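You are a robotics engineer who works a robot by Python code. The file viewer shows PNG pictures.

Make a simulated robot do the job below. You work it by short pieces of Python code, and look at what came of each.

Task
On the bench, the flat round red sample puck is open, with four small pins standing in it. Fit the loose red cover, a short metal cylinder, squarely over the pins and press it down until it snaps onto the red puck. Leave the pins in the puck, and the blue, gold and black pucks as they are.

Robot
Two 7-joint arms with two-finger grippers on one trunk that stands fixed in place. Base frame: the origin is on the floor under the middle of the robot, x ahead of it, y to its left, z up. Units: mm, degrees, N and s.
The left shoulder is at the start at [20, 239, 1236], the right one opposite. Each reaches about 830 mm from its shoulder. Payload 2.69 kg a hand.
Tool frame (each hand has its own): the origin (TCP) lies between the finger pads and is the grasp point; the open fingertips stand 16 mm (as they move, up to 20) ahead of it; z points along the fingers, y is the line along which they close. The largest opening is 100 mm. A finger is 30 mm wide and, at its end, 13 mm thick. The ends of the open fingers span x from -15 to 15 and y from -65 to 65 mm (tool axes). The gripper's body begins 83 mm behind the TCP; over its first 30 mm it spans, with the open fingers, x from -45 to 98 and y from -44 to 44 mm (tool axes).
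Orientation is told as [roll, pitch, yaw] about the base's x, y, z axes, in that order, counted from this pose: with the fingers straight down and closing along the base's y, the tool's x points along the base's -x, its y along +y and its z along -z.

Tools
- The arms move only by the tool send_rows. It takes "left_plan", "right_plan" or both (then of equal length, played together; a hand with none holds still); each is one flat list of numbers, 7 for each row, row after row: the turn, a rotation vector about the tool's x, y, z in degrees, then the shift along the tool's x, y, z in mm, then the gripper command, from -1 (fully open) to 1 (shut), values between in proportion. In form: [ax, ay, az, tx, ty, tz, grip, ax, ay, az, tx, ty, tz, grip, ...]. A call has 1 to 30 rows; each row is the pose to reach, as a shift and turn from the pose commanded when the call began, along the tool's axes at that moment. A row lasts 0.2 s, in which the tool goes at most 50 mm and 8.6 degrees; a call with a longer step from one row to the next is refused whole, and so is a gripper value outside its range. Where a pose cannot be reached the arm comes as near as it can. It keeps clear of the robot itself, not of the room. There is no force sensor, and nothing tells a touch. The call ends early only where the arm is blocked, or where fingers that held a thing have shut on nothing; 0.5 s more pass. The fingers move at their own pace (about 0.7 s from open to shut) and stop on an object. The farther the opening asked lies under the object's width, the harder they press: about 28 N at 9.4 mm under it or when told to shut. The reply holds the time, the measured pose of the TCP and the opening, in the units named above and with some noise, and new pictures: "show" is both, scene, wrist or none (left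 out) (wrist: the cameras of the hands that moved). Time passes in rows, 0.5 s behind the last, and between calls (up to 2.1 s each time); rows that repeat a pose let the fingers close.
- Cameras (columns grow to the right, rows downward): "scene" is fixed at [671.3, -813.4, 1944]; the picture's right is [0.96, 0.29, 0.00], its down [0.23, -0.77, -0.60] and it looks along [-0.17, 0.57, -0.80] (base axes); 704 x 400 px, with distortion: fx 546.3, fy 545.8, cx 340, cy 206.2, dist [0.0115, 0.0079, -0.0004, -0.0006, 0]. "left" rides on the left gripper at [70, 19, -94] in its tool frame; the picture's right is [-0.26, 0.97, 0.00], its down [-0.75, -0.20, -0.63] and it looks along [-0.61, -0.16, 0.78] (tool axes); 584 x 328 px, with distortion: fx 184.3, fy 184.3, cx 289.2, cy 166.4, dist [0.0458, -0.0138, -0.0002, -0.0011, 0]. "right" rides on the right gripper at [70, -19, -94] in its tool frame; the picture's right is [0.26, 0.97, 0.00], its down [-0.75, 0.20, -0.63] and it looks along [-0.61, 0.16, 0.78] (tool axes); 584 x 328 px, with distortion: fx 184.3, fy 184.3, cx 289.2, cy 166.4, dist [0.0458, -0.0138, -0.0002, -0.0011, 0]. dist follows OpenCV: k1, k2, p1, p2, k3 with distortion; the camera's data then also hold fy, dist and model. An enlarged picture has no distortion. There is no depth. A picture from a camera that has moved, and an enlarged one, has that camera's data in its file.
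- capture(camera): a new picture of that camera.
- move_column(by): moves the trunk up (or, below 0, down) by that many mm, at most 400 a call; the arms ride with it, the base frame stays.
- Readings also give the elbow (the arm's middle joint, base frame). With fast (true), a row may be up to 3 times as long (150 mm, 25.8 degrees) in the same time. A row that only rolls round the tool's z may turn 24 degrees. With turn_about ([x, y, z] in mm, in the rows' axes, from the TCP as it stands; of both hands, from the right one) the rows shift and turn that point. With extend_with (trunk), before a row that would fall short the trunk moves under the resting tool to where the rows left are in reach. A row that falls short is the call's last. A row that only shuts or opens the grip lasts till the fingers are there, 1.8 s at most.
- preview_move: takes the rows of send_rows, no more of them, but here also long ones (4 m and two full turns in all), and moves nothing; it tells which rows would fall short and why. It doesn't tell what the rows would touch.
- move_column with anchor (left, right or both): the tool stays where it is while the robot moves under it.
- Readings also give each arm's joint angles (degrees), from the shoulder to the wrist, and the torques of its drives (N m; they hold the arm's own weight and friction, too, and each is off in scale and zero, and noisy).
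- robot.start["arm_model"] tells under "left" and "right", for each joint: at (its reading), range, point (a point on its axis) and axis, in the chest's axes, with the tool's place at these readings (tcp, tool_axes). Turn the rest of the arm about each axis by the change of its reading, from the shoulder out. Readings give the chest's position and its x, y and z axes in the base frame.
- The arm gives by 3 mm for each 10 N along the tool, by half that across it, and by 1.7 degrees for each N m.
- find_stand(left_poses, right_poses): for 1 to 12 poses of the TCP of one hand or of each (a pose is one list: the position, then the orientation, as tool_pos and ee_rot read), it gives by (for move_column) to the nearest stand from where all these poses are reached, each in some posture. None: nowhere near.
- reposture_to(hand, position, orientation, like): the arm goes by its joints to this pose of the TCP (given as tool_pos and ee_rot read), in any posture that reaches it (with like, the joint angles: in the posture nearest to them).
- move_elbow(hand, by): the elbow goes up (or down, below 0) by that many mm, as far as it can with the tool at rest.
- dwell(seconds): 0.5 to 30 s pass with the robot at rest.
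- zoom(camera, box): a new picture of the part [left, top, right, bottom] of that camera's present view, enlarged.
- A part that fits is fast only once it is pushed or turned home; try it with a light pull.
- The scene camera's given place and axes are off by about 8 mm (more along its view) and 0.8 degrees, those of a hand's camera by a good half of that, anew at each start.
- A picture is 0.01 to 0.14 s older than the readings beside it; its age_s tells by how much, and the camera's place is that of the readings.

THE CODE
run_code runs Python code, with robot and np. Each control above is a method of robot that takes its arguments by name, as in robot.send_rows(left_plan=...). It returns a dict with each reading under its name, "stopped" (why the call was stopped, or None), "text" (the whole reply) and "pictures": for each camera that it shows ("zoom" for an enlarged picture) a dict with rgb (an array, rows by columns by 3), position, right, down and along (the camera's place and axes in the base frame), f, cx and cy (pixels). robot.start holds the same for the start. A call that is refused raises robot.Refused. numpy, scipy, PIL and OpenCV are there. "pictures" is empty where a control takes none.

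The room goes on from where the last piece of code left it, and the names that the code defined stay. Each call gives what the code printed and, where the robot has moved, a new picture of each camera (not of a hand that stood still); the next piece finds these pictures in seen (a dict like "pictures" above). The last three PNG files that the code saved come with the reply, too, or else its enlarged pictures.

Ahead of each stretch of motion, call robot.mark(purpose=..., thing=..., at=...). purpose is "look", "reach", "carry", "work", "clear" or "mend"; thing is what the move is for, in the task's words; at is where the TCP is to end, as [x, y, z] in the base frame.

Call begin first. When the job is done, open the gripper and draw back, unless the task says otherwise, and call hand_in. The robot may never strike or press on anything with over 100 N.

Request:
begin()

```text
The code runs in /workdir/runs/start0.
time_s: 0.0
left_tool_pos: [430.5, 24.3, 1199.0]
left_ee_rot: [0.2, 0.0, 0.0]
left_gripper_width: 100.0
left_joint angles: [153.8, -4.8, 34.7, 91.6, -12.9, -63.8, 39.1]
left_joint torques: [9.83, 4.42, 1.62, -4.93, 0.08, -0.06, -0.12]
left_elbow: [183.6, 194.8, 1514.0]
right_tool_pos: [397.4, -433.0, 1122.7]
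right_ee_rot: [0.2, 0.1, 0.0]
right_gripper_width: 100.0
right_joint angles: [160.9, 19.4, -20.6, 107.1, -13.2, -47.8, -17.3]
right_joint torques: [9.71, -7.03, 1.68, -3.76, 0.05, -0.13, -0.01]
right_elbow: [148.2, -355.1, 1511.9]
trunk travel left (down, up): [-462.0, 228.0]
chest position: [21.0, 0.2, 1234.5]
chest axes: [[0.9999, 0.0, -0.0172], [0.0, 1.0, 0.0001], [0.0172, -0.0001, 0.9999]]
at 0 s; pictures: scene, right, left
```

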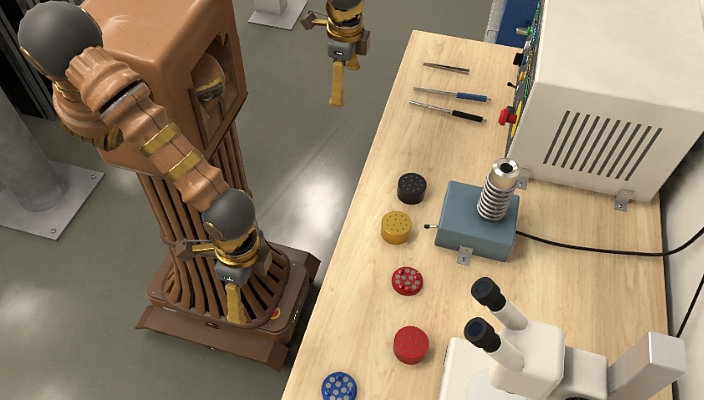

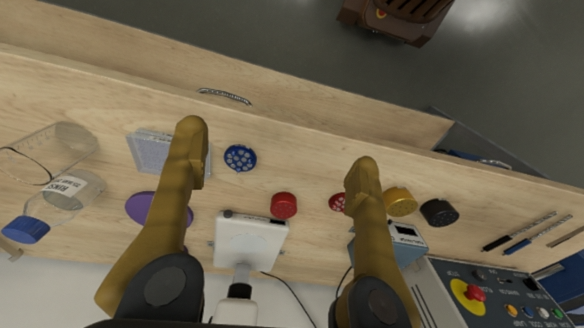

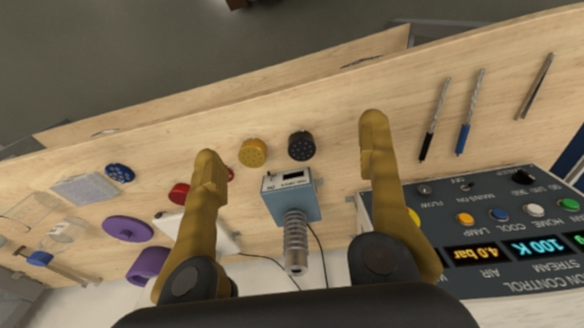

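```python
from PIL import Image
import cv2
print(robot.start.keys())
for k,v in robot.start['pictures'].items():
    print(k,{a:(b if a!='rgb' else b.shape) for a,b in v.items()})
print(robot.start['arm_model'])
z1=robot.zoom(camera='scene',box=[370,250,450,310])
z2=robot.zoom(camera='scene',box=[370,315,450,375])
z3=robot.zoom(camera='scene',box=[300,160,540,400])
for i,z in enumerate([z1,z2,z3]):
    p=z['pictures']['zoom']; print({a:(b if a!='rgb' else b.shape) for a,b in p.items()})
    Image.fromarray(p['rgb']).save(f'z{i}.png')
```

```text
dict_keys(['stopped', 'text', 'time_s', 'left_tool_pos', 'left_ee_rot', 'left_gripper_width', 'left_joint angles', 'left_joint torques', 'left_elbow', 'right_tool_pos', 'right_ee_rot', 'right_gripper_width', 'right_joint angles', 'right_joint torques', 'right_elbow', 'trunk travel left (down, up)', 'chest position', 'chest axes', 'pictures', 'arm_model'])
scene {'position': array([ 671.3, -813.4, 1944. ]), 'right': array([0.9575, 0.2884, 0.    ]), 'down': array([ 0.2313, -0.7678, -0.5975]), 'along': array([-0.1723,  0.5721, -0.8019]), 'f': 546.3, 'cx': 340.0, 'cy': 206.2, 'fy': 545.8, 'dist': array([ 0.0115,  0.0079, -0.0004, -0.0006,  0.    ]), 'model': 'radial', 'age_s': 0.08, 'rgb': (400, 704, 3)}
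right {'position': array([ 327.7, -451.6, 1218.8]), 'right': array([-0.2568,  0.9664,  0.0021]), 'down': array([0.7511, 0.1982, 0.6297]), 'along': array([ 0.6082,  0.1634, -0.7768]), 'f': 184.3, 'cx': 289.2, 'cy': 166.4, 'fy': 184.3, 'dist': array([ 0.0458, -0.0138, -0.0002, -0.0011,  0.    ]), 'model': 'radial', 'age_s': 0.092, 'rgb': (328, 584, 3)}
left {'position': array([ 360.2,   41.5, 1292.5]), 'right': array([0.256 , 0.9666, 0.0028]), 'down': array([ 0.751 , -0.2008,  0.6289]), 'along': array([ 0.6085, -0.1589, -0.7775]), 'f': 184.3, 'cx': 289.2, 'cy': 166.4, 'fy': 184.3, 'dist': array([ 0.0458, -0.0138, -0.0002, -0.0011,  0.    ]), 'model': 'radial', 'age_s': 0.093, 'rgb': (328, 584, 3)}
{'left': {'at': [153.81, -4.81, 34.68, 91.6, -12.9, -63.82, 39.06], 'range': [[-66.0, 170.0], [-23.0, 147.0], [-147.0, 147.0], [2.0, 144.0], [-164.0, 164.0], [-115.0, 115.0], [-172.0, 172.0]], 'point': [[-1.3, 169.9, 0.4], [-1.3, 238.9, 0.4], [39.7, 230.8, 87.6], [156.9, 195.1, 279.4], [237.8, 138.4, 265.9], [381.8, 24.2, 181.3], [383.7, 24.3, 126.3]], 'axis': [[0.0, -1.0, 0.0001], [-0.9048, 0.0, 0.4259], [-0.4244, 0.0838, -0.9016], [0.5442, 0.8194, -0.18], [-0.7116, 0.5645, 0.4184], [-0.6297, -0.7765, -0.0232], [-0.0341, -0.0022, 0.9994]], 'slides': [False, False, False, False, False, False, False], 'tcp': [388.8, 24.6, -23.6], 'tool_axes': [[-0.9994, -0.0001, -0.0341], [-0.0002, 1.0, 0.0022], [0.0341, 0.0022, -0.9994]]}, 'right': {'at': [160.89, 19.38, -20.55, 107.12, -13.17, -47.77, -17.32], 'range': [[-66.0, 170.0], [-23.0, 147.0], [-147.0, 147.0], [2.0, 144.0], [-164.0, 164.0], [-115.0, 115.0], [-172.0, 172.0]], 'point': [[-1.3, -169.7, 0.4], [-1.3, -238.7, 0.4], [27.1, -270.8, 87.1], [118.5, -355.5, 277.6], [203.7, -388.6, 237.7], [351.4, -432.9, 106.6], [353.2, -432.8, 51.6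]], 'axis': [[0.0, -1.0, 0.0001], [0.9504, 0.0, -0.3111], [0.2935, -0.3319, 0.8965], [0.4304, 0.8833, 0.1861], [0.7294, -0.2189, -0.6481], [-0.2979, -0.9545, -0.0129], [0.0343, 0.0028, -0.9994]], 'slides': [False, False, False, False, False, False, False], 'tcp': [358.4, -432.3, -98.3], 'tool_axes': [[-0.9994, 0.0005, -0.0343], [0.0004, 1.0, 0.0029], [0.0343, 0.0028, -0.9994]]}}
{'position': array([ 671.3, -813.4, 1944. ]), 'right': array([0.9575, 0.2884, 0.    ]), 'down': array([ 0.2313, -0.7678, -0.5975]), 'along': array([-0.1723,  0.5721, -0.8019]), 'f': 3610.7, 'cx': -110.7, 'cy': -290.0, 'age_s': 0.08, 'rgb': (397, 704, 3)}
{'position': array([ 671.3, -813.4, 1944. ]), 'right': array([0.9575, 0.2884, 0.    ]), 'down': array([ 0.2313, -0.7678, -0.5975]), 'along': array([-0.1723,  0.5721, -0.8019]), 'f': 3615.8, 'cx': -111.4, 'cy': -720.8, 'age_s': 0.08, 'rgb': (397, 704, 3)}
{'position': array([ 671.3, -813.4, 1944. ]), 'right': array([0.9575, 0.2884, 0.    ]), 'down': array([ 0.2313, -0.7678, -0.5975]), 'along': array([-0.1723,  0.5721, -0.8019]), 'f': 903.3, 'cx': 219.8, 'cy': 76.3, 'age_s': 0.08, 'rgb': (397, 704, 3)}
at 0 s; pictures: z0.png, z1.png, z2.png
```

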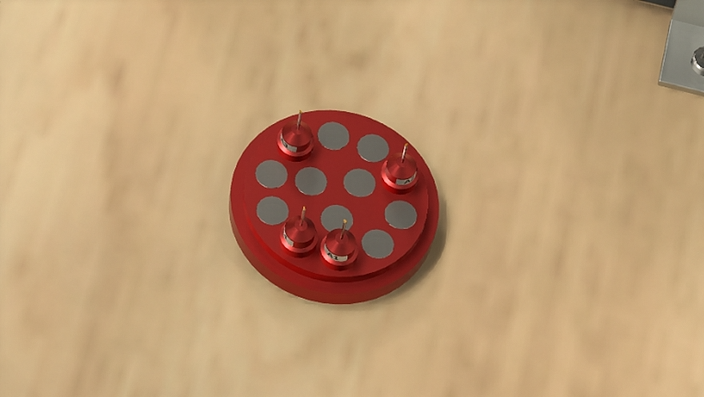

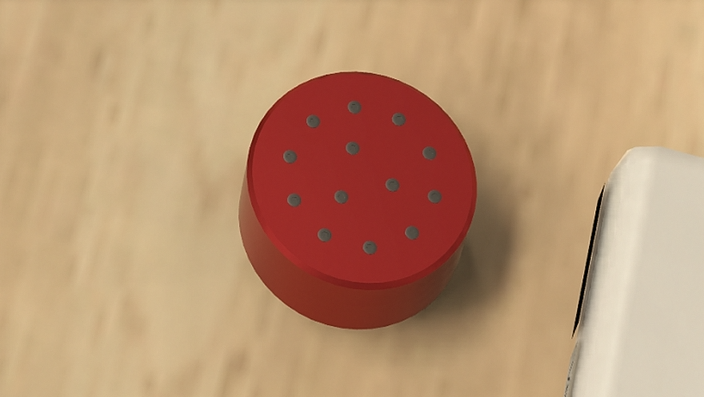

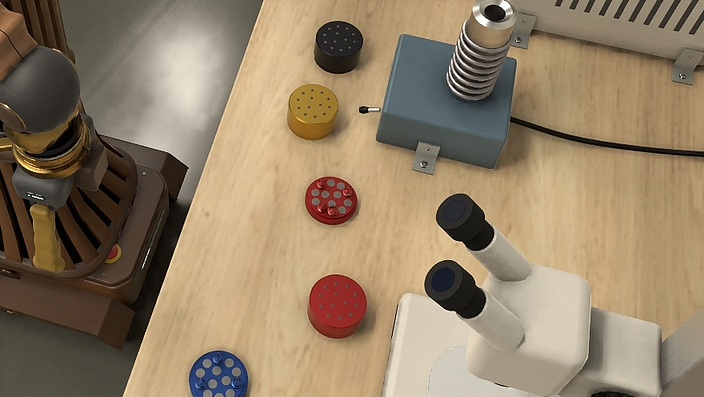

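```python
Z={'s_puck':z1['pictures']['zoom'],'s_cov':z2['pictures']['zoom']}
def zm(cam,box,name):
    p=robot.zoom(camera=cam,box=box)['pictures']['zoom']
    Z[name]=p
    Image.fromarray(p['rgb']).save(name+'.png')
    print(name,{a:(b if a!='rgb' else b.shape) for a,b in p.items()})
    return p
zm('right',[260,177,356,231],'r0')
zm('left',[150,140,290,220],'l0')
zm('right',[200,130,470,290],'r0w');
```

```text
r0 {'position': array([ 327.7, -451.6, 1218.8]), 'right': array([-0.2568,  0.9664,  0.0021]), 'down': array([0.7511, 0.1982, 0.6297]), 'along': array([ 0.6082,  0.1634, -0.7768]), 'f': 1125.1, 'cx': 178.0, 'cy': -64.8, 'age_s': 0.092, 'rgb': (327, 584, 3)}
l0 {'position': array([ 360.2,   41.5, 1292.5]), 'right': array([0.256 , 0.9666, 0.0028]), 'down': array([ 0.751 , -0.2008,  0.6289]), 'along': array([ 0.6085, -0.1589, -0.7775]), 'f': 756.2, 'cx': 569.3, 'cy': 108.2, 'age_s': 0.093, 'rgb': (327, 584, 3)}
r0w {'position': array([ 327.7, -451.6, 1218.8]), 'right': array([-0.2568,  0.9664,  0.0021]), 'down': array([0.7511, 0.1982, 0.6297]), 'along': array([ 0.6082,  0.1634, -0.7768]), 'f': 382.7, 'cx': 200.8, 'cy': 75.1, 'age_s': 0.092, 'rgb': (327, 584, 3)}
at 0 s; pictures: r0.png, l0.png, r0w.png
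```

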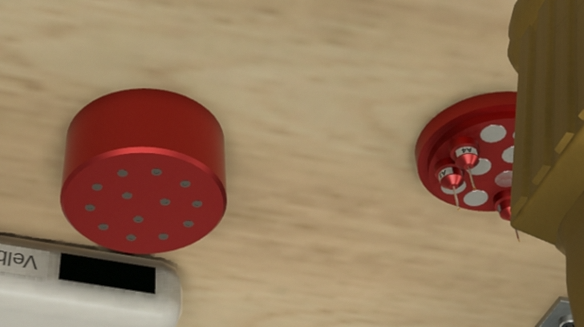

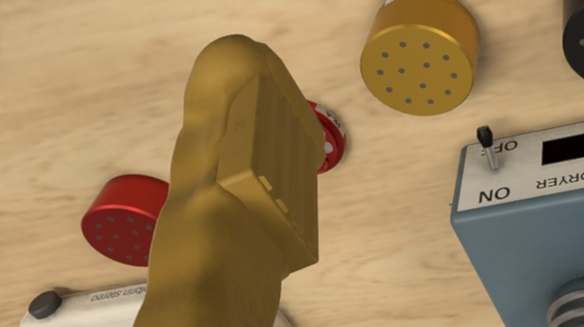

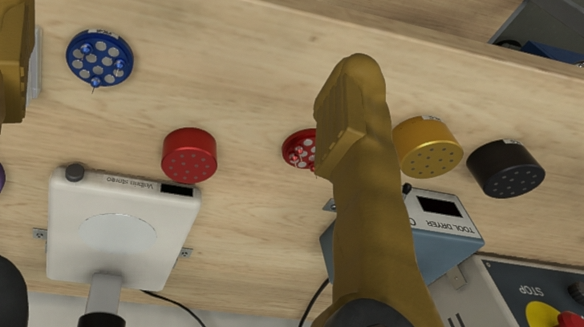

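```python
from scipy.spatial.transform import Rotation as Rot
from scipy.optimize import least_squares
def camR(p): return np.array([p['right'],p['down'],p['along']],float)
def ray(p,u,v):
    if p.get('dist') is not None:
        K=np.array([[p['f'],0,p['cx']],[0,p.get('fy',p['f']),p['cy']],[0,0,1]])
        x,y=cv2.undistortPoints(np.array([[[u,v]]],float),K,np.array(p['dist']))[0,0]
    else:
        x=(u-p['cx'])/p['f'];y=(v-p['cy'])/p['f']
    d=camR(p).T@np.array([x,y,1]); return np.array(p['position'],float),d/np.linalg.norm(d)
def tri(obs):
    A=np.zeros((3,3));b=np.zeros(3);rs=[ray(*o) for o in obs]
    for o,d in rs:
        M=np.eye(3)-np.outer(d,d);A+=M;b+=M@o
    X=np.linalg.solve(A,b)
    return X.round(1),[round(float(np.linalg.norm(np.cross(X-o,d))),1) for o,d in rs]
def onz(p,u,v,z):
    o,d=ray(p,u,v); return o+d*(z-o[2])/d[2]
def proj(p,X):
    c=(np.atleast_2d(X)-p['position'])@camR(p).T
    return np.c_[p['cx']+p['f']*c[:,0]/c[:,2],p['cy']+p['f']*c[:,1]/c[:,2]]
S=robot.start['pictures']
print('cover top',tri([(Z['s_cov'],362,177),(Z['r0'],143.5,205)]),tri([(Z['s_cov'],362,177),(Z['r0'],143.5,205),(Z['l0'],127,236)]))
print('pin',tri([(Z['s_puck'],344,221),(Z['r0'],458,208)]),tri([(Z['s_puck'],304,207),(Z['r0'],475,189)]))
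Z['s_w']=z3['pictures']['zoom']
print('gold top',tri([(Z['s_w'],313.5,104),(Z['l0'],417,73),(Z['r0w'],436,160)]))
print('black top',tri([(Z['s_w'],339,39),(S['left'],302,150),(Z['r0w'],514,181)]))
print('blue',tri([(Z['s_w'],219,376),(Z['r0w'],100,60)]))
zm('left',[110,150,330,300],'l0w');zm('right',[150,190,350,328],'r0m');zm('scene',[420,260,700,400],'s_m');
```

```text
cover top (array([ 682.4, -370.7,  940.1]), [0.2, 0.2]) (array([ 681.4, -368.8,  933.6]), [1.4, 5.8, 6.7])
pin (array([ 650. , -250.1,  942.5]), [1.1, 1.1]) (array([ 636.9, -248.9,  942.9]), [1.0, 1.0])
gold top (array([ 590., -108.,  944.]), [0.9, 3.8, 3.1])
black top (array([600.1,  10.2, 943.5]), [2.0, 4.6, 4.4])
blue (array([ 571.9, -488.3,  916.2]), [0.8, 0.8])
l0w {'position': array([ 360.2,   41.5, 1292.5]), 'right': array([0.256 , 0.9666, 0.0028]), 'down': array([ 0.751 , -0.2008,  0.6289]), 'along': array([ 0.6085, -0.1589, -0.7775]), 'f': 409.6, 'cx': 439.3, 'cy': 36.3, 'age_s': 0.093, 'rgb': (327, 584, 3)}
r0m {'position': array([ 327.7, -451.6, 1218.8]), 'right': array([-0.2568,  0.9664,  0.0021]), 'down': array([0.7511, 0.1982, 0.6297]), 'along': array([ 0.6082,  0.1634, -0.7768]), 'f': 449.5, 'cx': 383.8, 'cy': -56.4, 'age_s': 0.092, 'rgb': (327, 584, 3)}
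s_m {'position': array([ 671.3, -813.4, 1944. ]), 'right': array([0.9575, 0.2884, 0.    ]), 'down': array([ 0.2313, -0.7678, -0.5975]), 'along': array([-0.1723,  0.5721, -0.8019]), 'f': 1382.6, 'cx': -202.5, 'cy': -114.7, 'age_s': 0.08, 'rgb': (397, 704, 3)}
at 0 s; pictures: l0w.png, r0m.png, s_m.png
```

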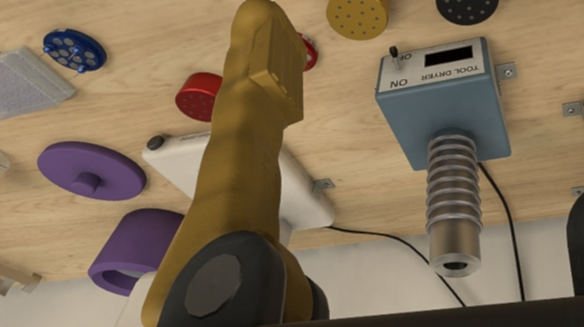

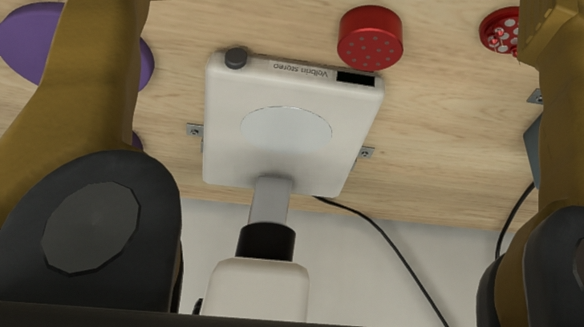

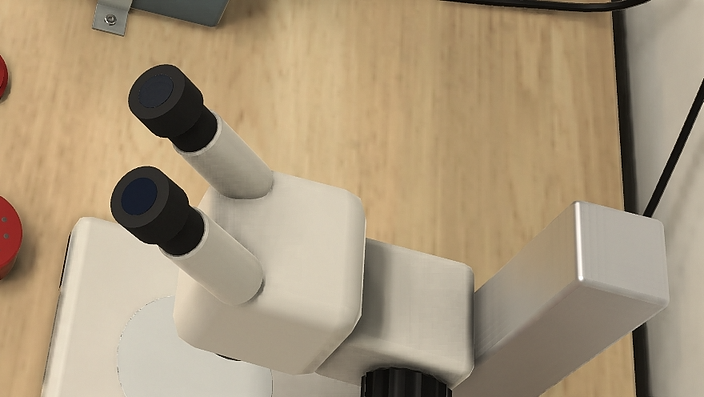

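```python
print('stage',tri([(Z['s_m'],195,364),(Z['r0m'],286,127)]))
print('corner',tri([(Z['s_m'],80,220),(Z['r0m'],381,84)]))
for uv in [(207,60),(381,84),(338,195),(204,180),(286,127)]: print(onz(Z['r0m'],*uv,935).round())
for z in [1150,1200,1250,1300,1350]:
    print(z,onz(Z['s_m'],156,91,z).round(),onz(Z['s_m'],139,195,z).round())
for uv in [(248,178),(477,182),(355,72),(368,288)]: print(onz(Z['s_cov'],*uv,938).round(1))
for uv in [(229,205),(440,212),(335,304)]: print(onz(Z['s_puck'],*uv,912).round(1))
print('dryer top',tri([(Z['s_w'],494,13),(Z['l0w'],455,266)]))
print('dryer switch',tri([(Z['s_w'],363,110),(Z['l0'],484,132)]))
```

```text
stage (array([ 852.7, -429.8,  939.1]), [3.8, 3.8])
corner (array([ 756.4, -337.7,  925.7]), [2.9, 2.9])
[ 745. -528.  935.]
[ 741. -344.  935.]
[1032. -334.  935.]
[1031. -527.  935.]
[ 857. -433.  935.]
1150 [ 770. -339. 1150.] [ 770. -413. 1150.]
1200 [ 763. -369. 1200.] [ 764. -439. 1200.]
1250 [ 757. -398. 1250.] [ 757. -464. 1250.]
1300 [ 751. -428. 1300.] [ 751. -489. 1300.]
1350 [ 745. -458. 1350.] [ 745. -514. 1350.]
[ 650.5 -379.5  938. ]
[ 714.9 -361.4  938. ]
[ 673.4 -337.9  938. ]
[ 691.2 -402.   938. ]
[ 612.3 -236.6  912. ]
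[ 678.2 -219.4  912. ]
[ 652.9 -261.5  912. ]
dryer top (array([ 779.2,  -49.9, 1124.8]), [4.3, 4.3])
dryer switch (array([654.3, -89.3, 927.3]), [3.3, 3.3])
at 0 s; pictures: none, as the robot has not moved
```

```python
from scipy import ndimage as ni
def dots(p,amin=10,amax=3000,sat=0.35,show=None):
    im=p['rgb'].astype(float)
    r,g,b=im[...,0],im[...,1],im[...,2]
    red=(r>1.8*g)&(r>50)
    red=ni.binary_closing(red,iterations=1)
    fill=ni.binary_fill_holes(red)
    lab,n=ni.label(fill&~red)
    out=[]
    for i in range(1,n+1):
        m=lab==i
        if amin<=m.sum()<=amax:
            ys,xs=np.nonzero(m); out.append((xs.mean(),ys.mean(),m.sum()))
    return np.array(out)
dc=dots(Z['s_cov'],40); dp=dots(Z['s_puck'],400)
print(dc.round(1)); print(dp.round(1))
P=np.array([onz(Z['s_cov'],u,v,940) for u,v,a in dc]); c=P.mean(0); print(c)
for q in sorted([(round(np.hypot(*(x-c)[:2]),1),round(np.degrees(np.arctan2((x-c)[1],(x-c)[0]))%360,1)) for x in P],key=lambda t:(t[0]>15,t[1])): print(q)
P=np.array([onz(Z['s_puck'],u,v,920) for u,v,a in dp]); c=np.mean([onz(Z['s_puck'],*uv,920) for uv in [(310.5,181),(359.5,183),(336.5,219)]],0); print(c)
for q in sorted([(round(np.hypot(*(x-c)[:2]),1),round(np.degrees(np.arctan2((x-c)[1],(x-c)[0]))%360,1)) for x in P],key=lambda t:(t[0]>15,t[1])): print(q)
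for pit in [0,-10,-15,-20,-25,-30,-40]:
    r=robot.find_stand(right_poses=[[682,-371,935,0,pit,0],[645,-228,940,0,pit,0],[645,-228,990,0,pit,0]])
    print(pit,r['text'])
```

```text
[[353.9 106.6 126. ]
 [398.2 118.8 131. ]
 [312.7 120.7 128. ]
 [352.  147.6 131. ]
 [429.  152.8 132. ]
 [289.2 156.2 129. ]
 [391.9 184.4 133. ]
 [434.  196.  133. ]
 [340.8 196.5 134. ]
 [293.5 199.5 131. ]
 [411.5 232.3 137. ]
 [324.1 234.6 135. ]
 [369.3 247.  142. ]]
[[333.  135.4 699. ]
 [372.4 147.7 703. ]
 [270.9 173.8 715. ]
 [310.5 180.9 727. ]
 [359.  182.4 718. ]
 [272.  210.2 728. ]
 [400.3 214.5 729. ]
 [336.3 217.8 674. ]
 [377.2 243.5 744. ]]
[ 682.18836789 -370.22787078  940.        ]
(np.float64(9.0), np.float64(0.3))
(np.float64(9.0), np.float64(120.2))
(np.float64(9.0), np.float64(240.5))
(np.float64(21.5), np.float64(0.2))
(np.float64(21.6), np.float64(36.2))
(np.float64(21.6), np.float64(72.3))
(np.float64(21.6), np.float64(108.3))
(np.float64(21.6), np.float64(144.0))
(np.float64(21.6), np.float64(180.3))
(np.float64(21.6), np.float64(216.2))
(np.float64(21.6), np.float64(252.4))
(np.float64(21.6), np.float64(288.3))
(np.float64(21.6), np.float64(324.2))
[ 644.65188276 -227.40025813  920.        ]
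(np.float64(9.0), np.float64(45.5))
(np.float64(9.1), np.float64(164.3))
(np.float64(8.6), np.float64(284.2))
(np.float64(21.6), np.float64(69.1))
(np.float64(21.7), np.float64(104.7))
(np.float64(21.6), np.float64(176.5))
(np.float64(21.6), np.float64(212.3))
(np.float64(21.4), np.float64(320.7))
(np.float64(21.5), np.float64(356.8))
0 by: None
-10 by: None
-15 by: None
-20 by: None
-25 by: -100.0
-30 by: -100.0
-40 by: -100.0
at 0 s; pictures: scene
```

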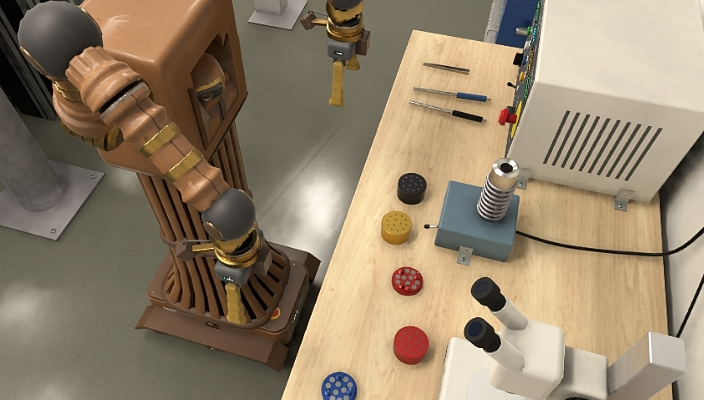

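```python
R0=np.diag([-1.,1,-1])
def Rof(e): return Rot.from_euler('xyz',e,degrees=True).as_matrix()@R0
def eof(R): return Rot.from_matrix(R@R0).as_euler('xyz',degrees=True)
def rows(p0,Ra,poses):
    out=[]
    for p,R,g in poses:
        out+=list(Rot.from_matrix(Ra.T@R).as_rotvec(degrees=True))+list(Ra.T@(np.array(p)-p0))+[g]
    return [float(x) for x in out]
def slerp(Ra,Rb,s): return Ra@Rot.from_rotvec(s*Rot.from_matrix(Ra.T@Rb).as_rotvec()).as_matrix()
def ease(n): 
    t=np.arange(1,n+1)/n; return t*t*(3-2*t)
robot.mark(purpose='reach',thing='red cover',at=[682,-371,935])
r=robot.move_column(by=-100); print(r['text'])
last=r
p0=np.array(r['right_tool_pos']);Ra=Rof(r['right_ee_rot'])
Rg=Rof([0,-28,0]); G=np.array([682,-370.5,934.])
pre=G-Rg[:,2]*60
print(pre)
print(robot.preview_move(right_plan=rows(p0,Ra,[(pre,Rg,-1),(G,Rg,-1),(G+[0,0,55],Rg,-1),([645,-228,990],Rof([0,-28,-3.5]),-1),([645,-228,930],Rof([0,-28,-3.5]),-1)]))['text'])
```

```text
time_s: 1.9
left_tool_pos: [429.9, 25.1, 1096.6]
left_ee_rot: [0.3, 0.1, 0.0]
left_gripper_width: 100.0
left_joint angles: [153.7, -4.9, 34.5, 91.4, -12.8, -63.9, 38.8]
left_joint torques: [9.67, 4.14, 1.92, -4.96, 0.14, 0.0, -0.06]
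left_elbow: [183.1, 196.6, 1410.7]
right_tool_pos: [395.9, -431.9, 1023.8]
right_ee_rot: [0.2, 0.1, 0.0]
right_gripper_width: 100.0
right_joint angles: [160.7, 19.4, -20.3, 106.9, -13.1, -47.9, -17.2]
right_joint torques: [9.37, -6.25, 1.67, -3.56, 0.05, -0.03, 0.0]
right_elbow: [148.0, -353.6, 1407.5]
trunk travel left (down, up): [-362.0, 328.0]
chest position: [19.6, -0.1, 1135.6]
chest axes: [[0.9999, 0.0, -0.0173], [0.0, 1.0, 0.0001], [0.0173, -0.0001, 0.9999]]
[ 653.83170623 -370.5         986.97685557]
every row is in reach
at 2 s; pictures: scene, right, left
```

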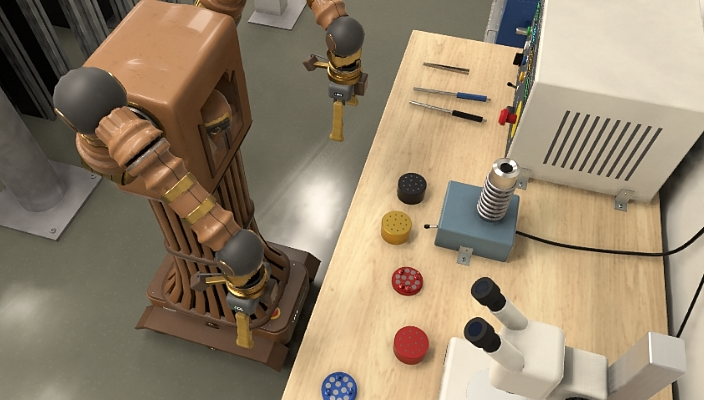

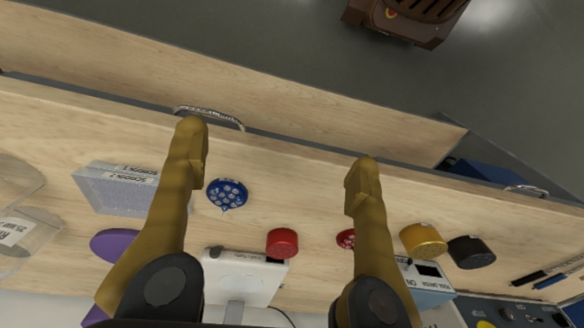

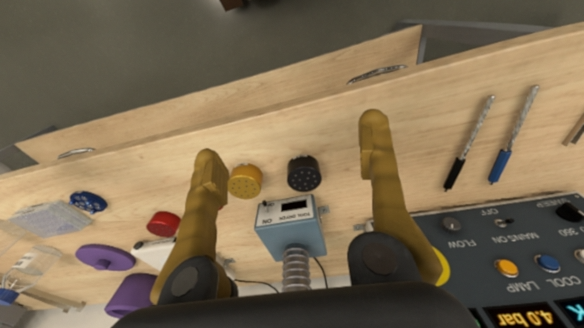

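```python
POSE={'r0':(np.array(robot.start['right_tool_pos']),Rof(robot.start['right_ee_rot']))}
def zm(cam,box,name,save=True):
    r=robot.zoom(camera=cam,box=[int(round(b)) for b in box]); p=r['pictures']['zoom']
    Z[name]=p
    if save: Image.fromarray(p['rgb']).save(name+'.png')
    return p
def zat(cam,X,halfmm,name,save=True):
    p=robot.capture(camera=cam)['pictures'][cam]
    c=camR(p)@(np.array(X,float)-p['position'])
    K=np.array([[p['f'],0,p['cx']],[0,p['fy'],p['cy']],[0,0,1]])
    u,v=cv2.projectPoints(c[None],np.zeros(3),np.zeros(3),K,np.array(p['dist']))[0][0,0]
    h=halfmm*p['f']/c[2]; H,W=p['rgb'].shape[:2]; w=h*W/H
    return zm(cam,[max(0,u-w),max(0,v-h),min(W,u+w),min(H,v+h)],name,save)
zat('right',[682,-371,925],45,'r1',False)
p0=np.array(last['right_tool_pos']);Ra=Rof(last['right_ee_rot'])
poses=[(p0+(pre-p0)*np.array([s,s,s**2]),slerp(Ra,Rg,s),-1) for s in ease(10)]
r=robot.send_rows(right_plan=rows(p0,Ra,poses)); last=r; print(r['text'])
zat('right',[682,-371,925],45,'r2');zat('right',[645,-228,920],45,'r2p');zat('scene',[660,-340,940],110,'s2');
```

```text
time_s: 4.5
left_tool_pos: [429.8, 25.2, 1096.2]
left_ee_rot: [0.3, 0.1, 0.0]
left_gripper_width: 100.0
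left_joint angles: [153.7, -4.9, 34.5, 91.5, -12.8, -63.8, 38.8]
left_joint torques: [9.68, 4.57, 1.73, -4.51, 0.11, -0.11, -0.08]
left_elbow: [183.1, 196.6, 1410.7]
right_tool_pos: [653.8, -370.1, 986.9]
right_ee_rot: [0.0, -27.9, 0.0]
right_gripper_width: 100.0
right_joint angles: [130.5, 16.6, -1.0, 72.1, -5.0, -29.1, -12.1]
right_joint torques: [16.94, -3.99, 1.63, -4.83, 0.03, 0.37, 0.03]
right_elbow: [273.6, -333.1, 1313.5]
right joints allow a turn about the tool's z of: [220.0, -190.0]
trunk travel left (down, up): [-362.0, 328.0]
chest position: [19.6, -0.0, 1135.5]
chest axes: [[0.9999, 0.0, -0.0173], [0.0, 1.0, 0.0], [0.0173, 0.0, 0.9999]]
at 5 s; pictures: scene, right, r2.png, r2p.png, s2.png
```

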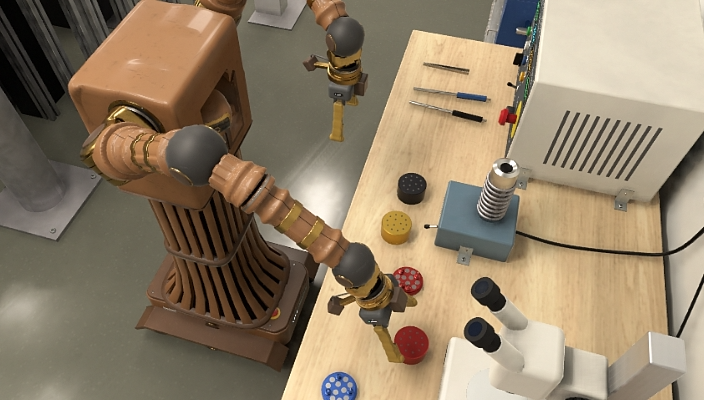

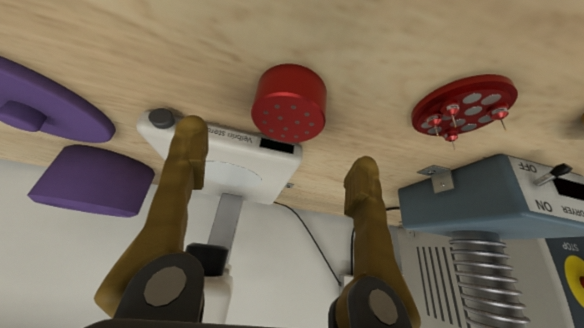

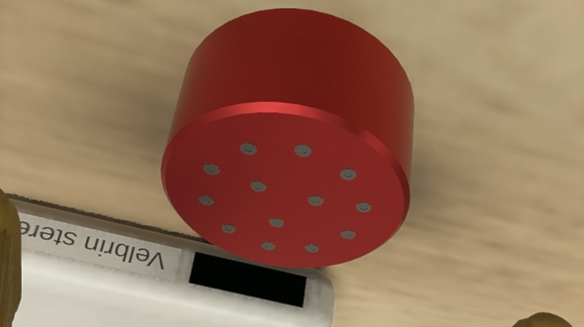

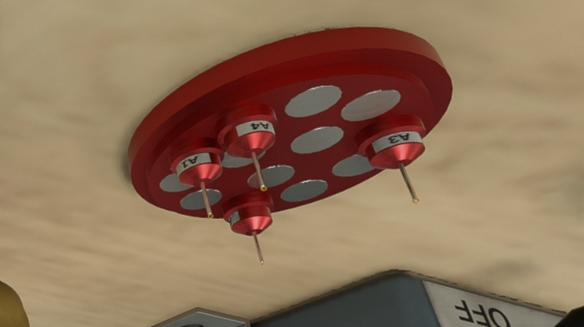

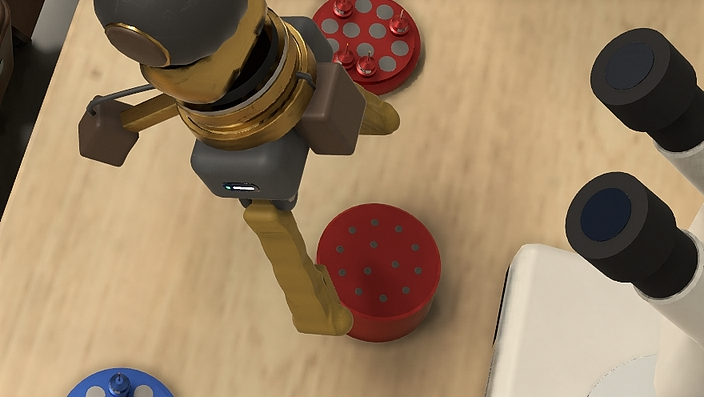

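```python
def pat(ri=9.0,ro=21.6):
    a=np.radians(np.r_[np.arange(3)*120,np.arange(10)*36]); rr=np.r_[[ri]*3,[ro]*10]
    return np.c_[rr*np.cos(a),rr*np.sin(a),0*a]
def Rz(d): return Rot.from_euler('z',d,degrees=True).as_matrix()
def match(p,D,X):
    U=proj(p,X); best=None
    for i in range(len(U)):
        for j in range(len(D)):
            sh=D[j,:2]-U[i]
            d=np.linalg.norm(D[:,None,:2]-(U+sh)[None],axis=2)
            c=np.minimum(d.min(1),10).sum()
            if best is None or c<best[0]: best=(c,d.argmin(1),d.min(1),sh)
    ok=best[2]<6
    return best[1][ok],D[ok,:2],best[3]
OB={}
for n in ['s_cov','r0','r1','r2']:
    D=dots(Z[n],15); OB[n]=match(Z[n],D,pat()+[682,-370.3,940]); print(n,len(D),len(OB[n][0]),OB[n][2],Z[n]['position'])
for n in ['s_puck','r2p']:
    D=dots(Z[n],300); print(D.round(1)); OB[n]=match(Z[n],D,pat()@Rz(284.7).T+[644.7,-227.4,920]); print(n,len(D),len(OB[n][0]),OB[n][2])
Image.fromarray(Z['r2p']['rgb']).resize((1752,981),Image.BICUBIC).save('a.png')
Image.fromarray(Z['s_puck']['rgb'][90:320,200:470]).resize((1080,920),Image.BICUBIC).save('b.png')
```

```text
s_cov 13 13 [ 0.65036041 -0.06949927] [ 671.3 -813.4 1944. ]
r0 18 13 [-1.89277023  0.65778601] [ 327.7 -451.6 1218.8]
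r1 13 13 [-5.94685581 -8.34458757] [ 327.  -452.4 1118.6]
r2 13 13 [-3.4966622  -4.58745237] [ 549.3 -388.5 1038.4]
[[333.  135.4 699. ]
 [372.4 147.7 703. ]
 [270.9 173.8 715. ]
 [310.5 180.9 727. ]
 [359.  182.4 718. ]
 [272.  210.2 728. ]
 [400.3 214.5 729. ]
 [336.3 217.8 674. ]
 [377.2 243.5 744. ]]
s_puck 9 9 [-0.42145177 -0.43617608]
[[ 313.   100.7 1258. ]
 [ 370.2  104.7 1251. ]
 [ 254.5  126.8  425. ]
 [ 316.7  139.4 1033. ]
 [ 259.9  170.4 1236. ]
 [ 182.6  172.6  772. ]
 [ 352.3  166.1  678. ]
 [ 304.2  190.1  768. ]]
r2p 8 5 [-21.9855248   -7.09771994]
at 5 s; pictures: a.png, b.png
```

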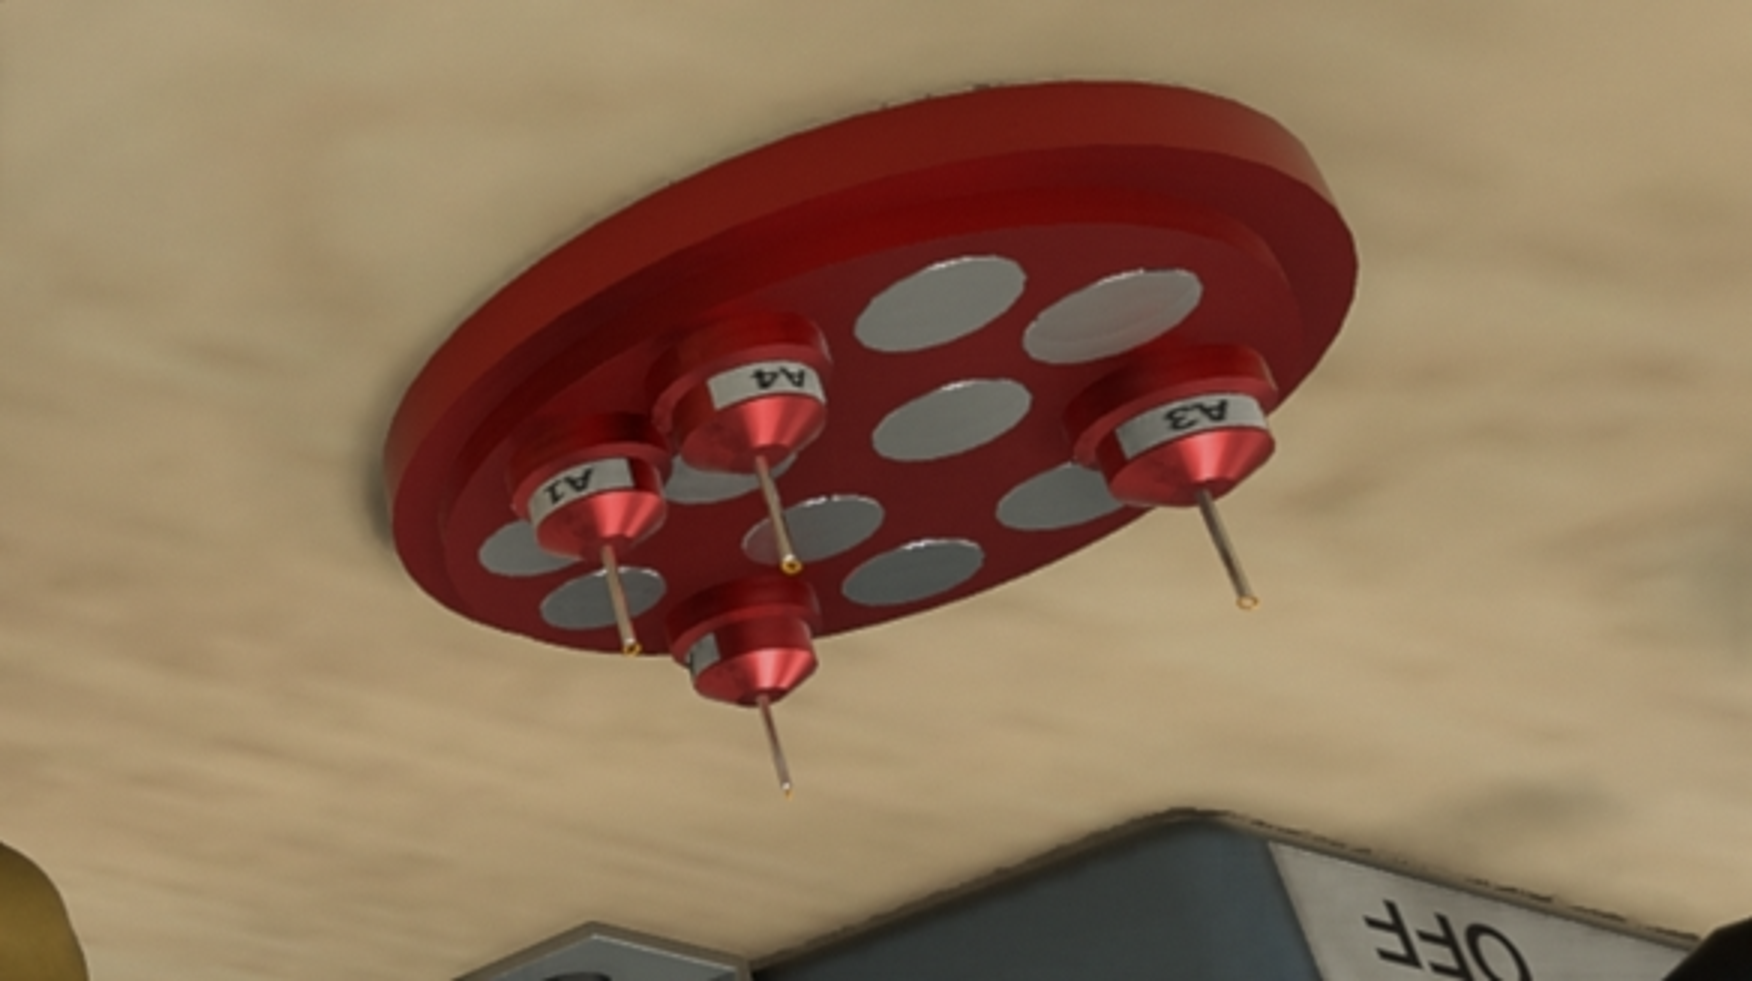

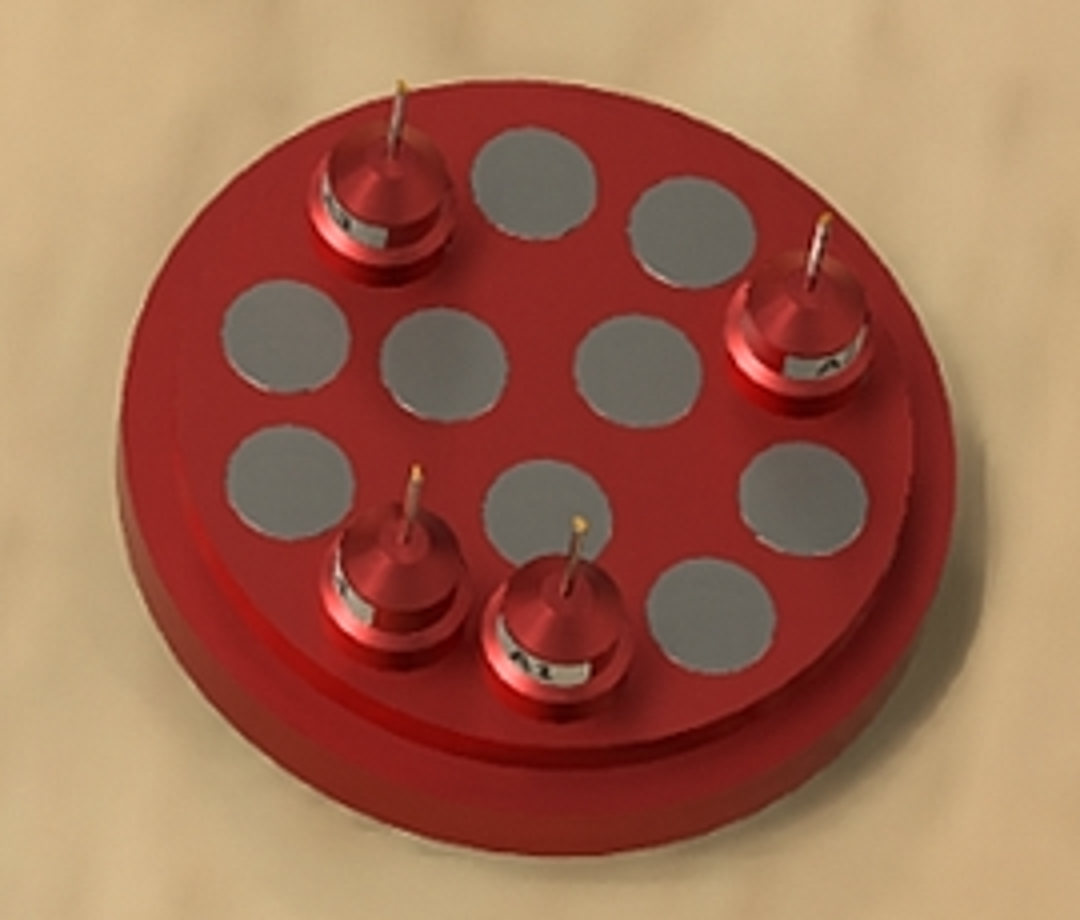

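```python
A=lambda L:(np.array(L,float)+.5)/3-.5
B=lambda L:(np.array(L,float)+.5)/4-.5+[200,90]
def silh(p,seed=None):
    im=p['rgb'].astype(float); r,g,b=im[...,0],im[...,1],im[...,2]
    f=ni.zoom(r-1.75*g,3,order=1,grid_mode=True,mode='nearest')>0
    f=ni.binary_fill_holes(ni.binary_opening(f,iterations=2))
    lab,n=ni.label(f); i=np.argmax(np.bincount(lab.ravel())[1:])+1 if seed is None else lab[int(seed[1]*3),int(seed[0]*3)]
    c=max(cv2.findContours((lab==i).astype(np.uint8),cv2.RETR_EXTERNAL,cv2.CHAIN_APPROX_NONE)[0],key=len)[:,0].astype(float)
    c=(c+.5)/3-.5
    cs=ni.gaussian_filter1d(c,8,axis=0,mode='wrap'); t=np.gradient(cs,axis=0); nn=np.c_[t[:,1],-t[:,0]]; nn/=np.linalg.norm(nn,axis=1)[:,None]+1e-9
    out=[];s=np.arange(-3,3.01,.25)
    for q,m in zip(cs[::12],nn[::12]):
        v=ni.map_coordinates(g,[q[1]+s*m[1],q[0]+s*m[0]],order=1); d=np.abs(np.gradient(v))**3
        out.append(q+m*(d*s).sum()/(d.sum()+1e-9))
    return np.array(out)
def adj(p,d,e=np.zeros(6)):
    R=camR(p); U,_,Vt=np.linalg.svd(R); R=U@Vt
    q=dict(p); R2=Rot.from_rotvec(d[3:]+e[3:],degrees=True).as_matrix()@R
    q['position']=p['position']+R.T@(d[:3]+e[:3]); q['right'],q['down'],q['along']=R2; return q
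TH=np.radians(np.arange(0,360,3.))
def circ(c,r,dz=0,R=np.eye(3)): return np.array(c)+np.c_[r*np.cos(TH),r*np.sin(TH),dz+0*TH]@R.T
from scipy.spatial import ConvexHull
def hulld(p,X,pts):
    h=ConvexHull(proj(p,X)); return (pts@h.equations[:,:2].T+h.equations[:,2]).max(1)
def covX(c,r,h,ch,R=np.eye(3)): return np.r_[circ(c,r-ch,0,R),circ(c,r,-ch,R),circ(c,r,-h,R)]
SIL={n:silh(Z[n]) for n in ['s_cov','r0','r1','r2','s_puck','r2p']}
i,U,_=OB['r2p']; k=np.abs(U[:,0]-352)>3; OB['r2p']=(i[k],U[k],0)
i,U,_=OB['s_puck']; k=np.abs(U[:,1]-217.8)>1; OB['s_puck']=(i[k],U[k],0)
TIP={'r2p':A([(632,650),(793,567),(1247,603),(789,795)]),'s_puck':B([(580,524),(416,470),(401,85),(826,218)])}; PI=[3,12,9,6]
STEP={'r2p':A([(900,250),(1050,223),(1200,232),(1275,270),(1300,320),(445,540),(480,470),(760,298)]),'s_puck':B([(560,746),(400,718),(750,700),(880,570),(912,450),(178,430),(260,620)])}
names=['s_cov','r0','r1','r2','s_puck','r2p']
def unpack(x): return dict(dr=x[:6],ds=x[6:12],c=x[12:15],pk=x[15:18],yc=x[18],yp=x[19],ri=x[20],ro=x[21],r=x[22],h=x[23],ch=x[24],rp=x[25],hf=x[26],tip=x[27],rs=x[28],e=x[29:].reshape(3,6))
def cams(q): return {n:(adj(Z[n],q['ds']) if n[0]=='s' else adj(Z[n],q['dr'],q['e'][int(n[1])])) for n in names}
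def res(x):
    q=unpack(x);C=cams(q);o=[];P=pat(q['ri'],q['ro']);zt=q['c'][2]-q['h']
    for n in names[:4]:
        o.append(((proj(C[n],P@Rz(q['yc']).T+q['c'])[OB[n][0]]-OB[n][1])/.3).ravel())
        o.append(hulld(C[n],covX(q['c'],q['r'],q['h'],q['ch']),SIL[n])/.8)
    for n in names[4:]:
        X=P@Rz(q['yp']).T+q['pk']
        o.append(((proj(C[n],X+[0,0,.1])[OB[n][0]]-OB[n][1])/.4).ravel())
        o.append(((proj(C[n],X[PI]+[0,0,q['tip']])-TIP[n])/.5).ravel())
        b=np.r_[q['pk'][:2],zt]
        d=hulld(C[n],np.r_[circ(b,q['rp']),circ(b,q['rp'],q['hf'])],SIL[n]); o.append(d[KEEP[n]]/.8)
        o.append(hulld(C[n],circ(q['pk'],q['rs']),STEP[n])/1.)
    o+= [q['dr']/[3,3,3,.3,.3,.3],q['ds']/[6,6,10,.5,.5,.5],(q['e']/[.3,.3,.3,.06,.06,.06]).ravel()]
    return np.concatenate(o)
s=SIL['r2p'];KEEP={'r2p':~((s[:,0]>200)&(s[:,1]>135)),'s_puck':np.ones(len(SIL['s_puck']),bool)}
x0=np.r_[np.zeros(12),682,-370.5,940,644.7,-227.4,920,0,284.7,9,21.6,33.5,33,1.5,33.5,7,22,29,np.zeros(18)]
sol=least_squares(res,x0); sol=least_squares(res,sol.x,loss='soft_l1',f_scale=2)
q=unpack(sol.x); sd=unpack(np.sqrt(np.diag(np.linalg.inv(sol.jac.T@sol.jac))))
np.set_printoptions(suppress=True,precision=2)
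for k in q: print(k,np.round(q[k],2),'+-',np.round(sd[k],2))
print(np.sqrt(np.mean(sol.fun**2)),np.median(np.abs(sol.fun)))
```

```text
dr [ 0.76  0.55 -2.62 -0.51  0.02  0.08] +- [2.81 2.27 1.25 0.07 0.08 0.07]
ds [ 2.61  6.18  8.45 -0.13  0.07 -0.22] +- [2.18 2.51 2.98 0.06 0.1  0.11]
c [ 681.87 -371.1   936.5 ] +- [1.12 2.88 2.68]
pk [ 644.68 -227.7   914.67] +- [1.16 3.01 2.76]
yc 0.18 +- 0.11
yp 284.5 +- 0.15
ri 8.97 +- 0.05
ro 21.48 +- 0.09
r 33.09 +- 0.14
h 32.85 +- 0.14
ch 1.21 +- 0.06
rp 33.35 +- 0.15
hf 7.05 +- 0.14
tip 22.09 +- 0.13
rs 29.45 +- 0.15
e [[-0.17 -0.12 -0.2  -0.03  0.04 -0.01]
 [ 0.15  0.14  0.18  0.1  -0.01  0.01]
 [ 0.03 -0.01 -0.   -0.08 -0.03  0.  ]] +- [[0.29 0.28 0.3  0.05 0.05 0.05]
 [0.28 0.28 0.28 0.06 0.05 0.05]
 [0.29 0.29 0.3  0.06 0.06 0.05]]
3.0267540072422117 0.4576545990215486
at 5 s; pictures: none, as the robot has not moved
```

```python
from PIL import ImageDraw
pT=np.array(last['right_tool_pos']);RT=Rof(last['right_ee_rot'])
zat('right',pT+RT@[0,-52,-5],32,'fa',False);zat('right',pT+RT@[0,52,-5],32,'fb',False);zat('scene',pT+[0,0,-10],65,'fs',False)
def draw(p,curves,name,k=2):
    im=Image.fromarray(p['rgb']); im=im.resize((im.width*k,im.height*k),Image.BICUBIC); d=ImageDraw.Draw(im)
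    for X,col in curves:
        U=(proj(p,X)+.5)*k-.5; d.line([tuple(u) for u in U]+[tuple(U[0])],fill=col)
    im.save(name+'.png')
def fing(pT,RT,w=50):
    cv=[]
    for s in (-1,1):
        cv.append((pT+np.array([[-15,s*w,16],[15,s*w,16],[15,s*w,-16],[-15,s*w,-16]])@RT.T,'cyan'))
        cv.append((pT+np.array([[-15,s*w,16],[15,s*w,16],[15,s*(w+15),16],[-15,s*(w+15),16]])@RT.T,'lime'))
    return cv
draw(adj(Z['fa'],q['dr']),fing(pT,RT),'a');draw(adj(Z['fb'],q['dr']),fing(pT,RT),'b');draw(adj(Z['fs'],q['ds']),fing(pT,RT),'c')
```

```text
at 5 s; pictures: a.png, b.png, c.png
```

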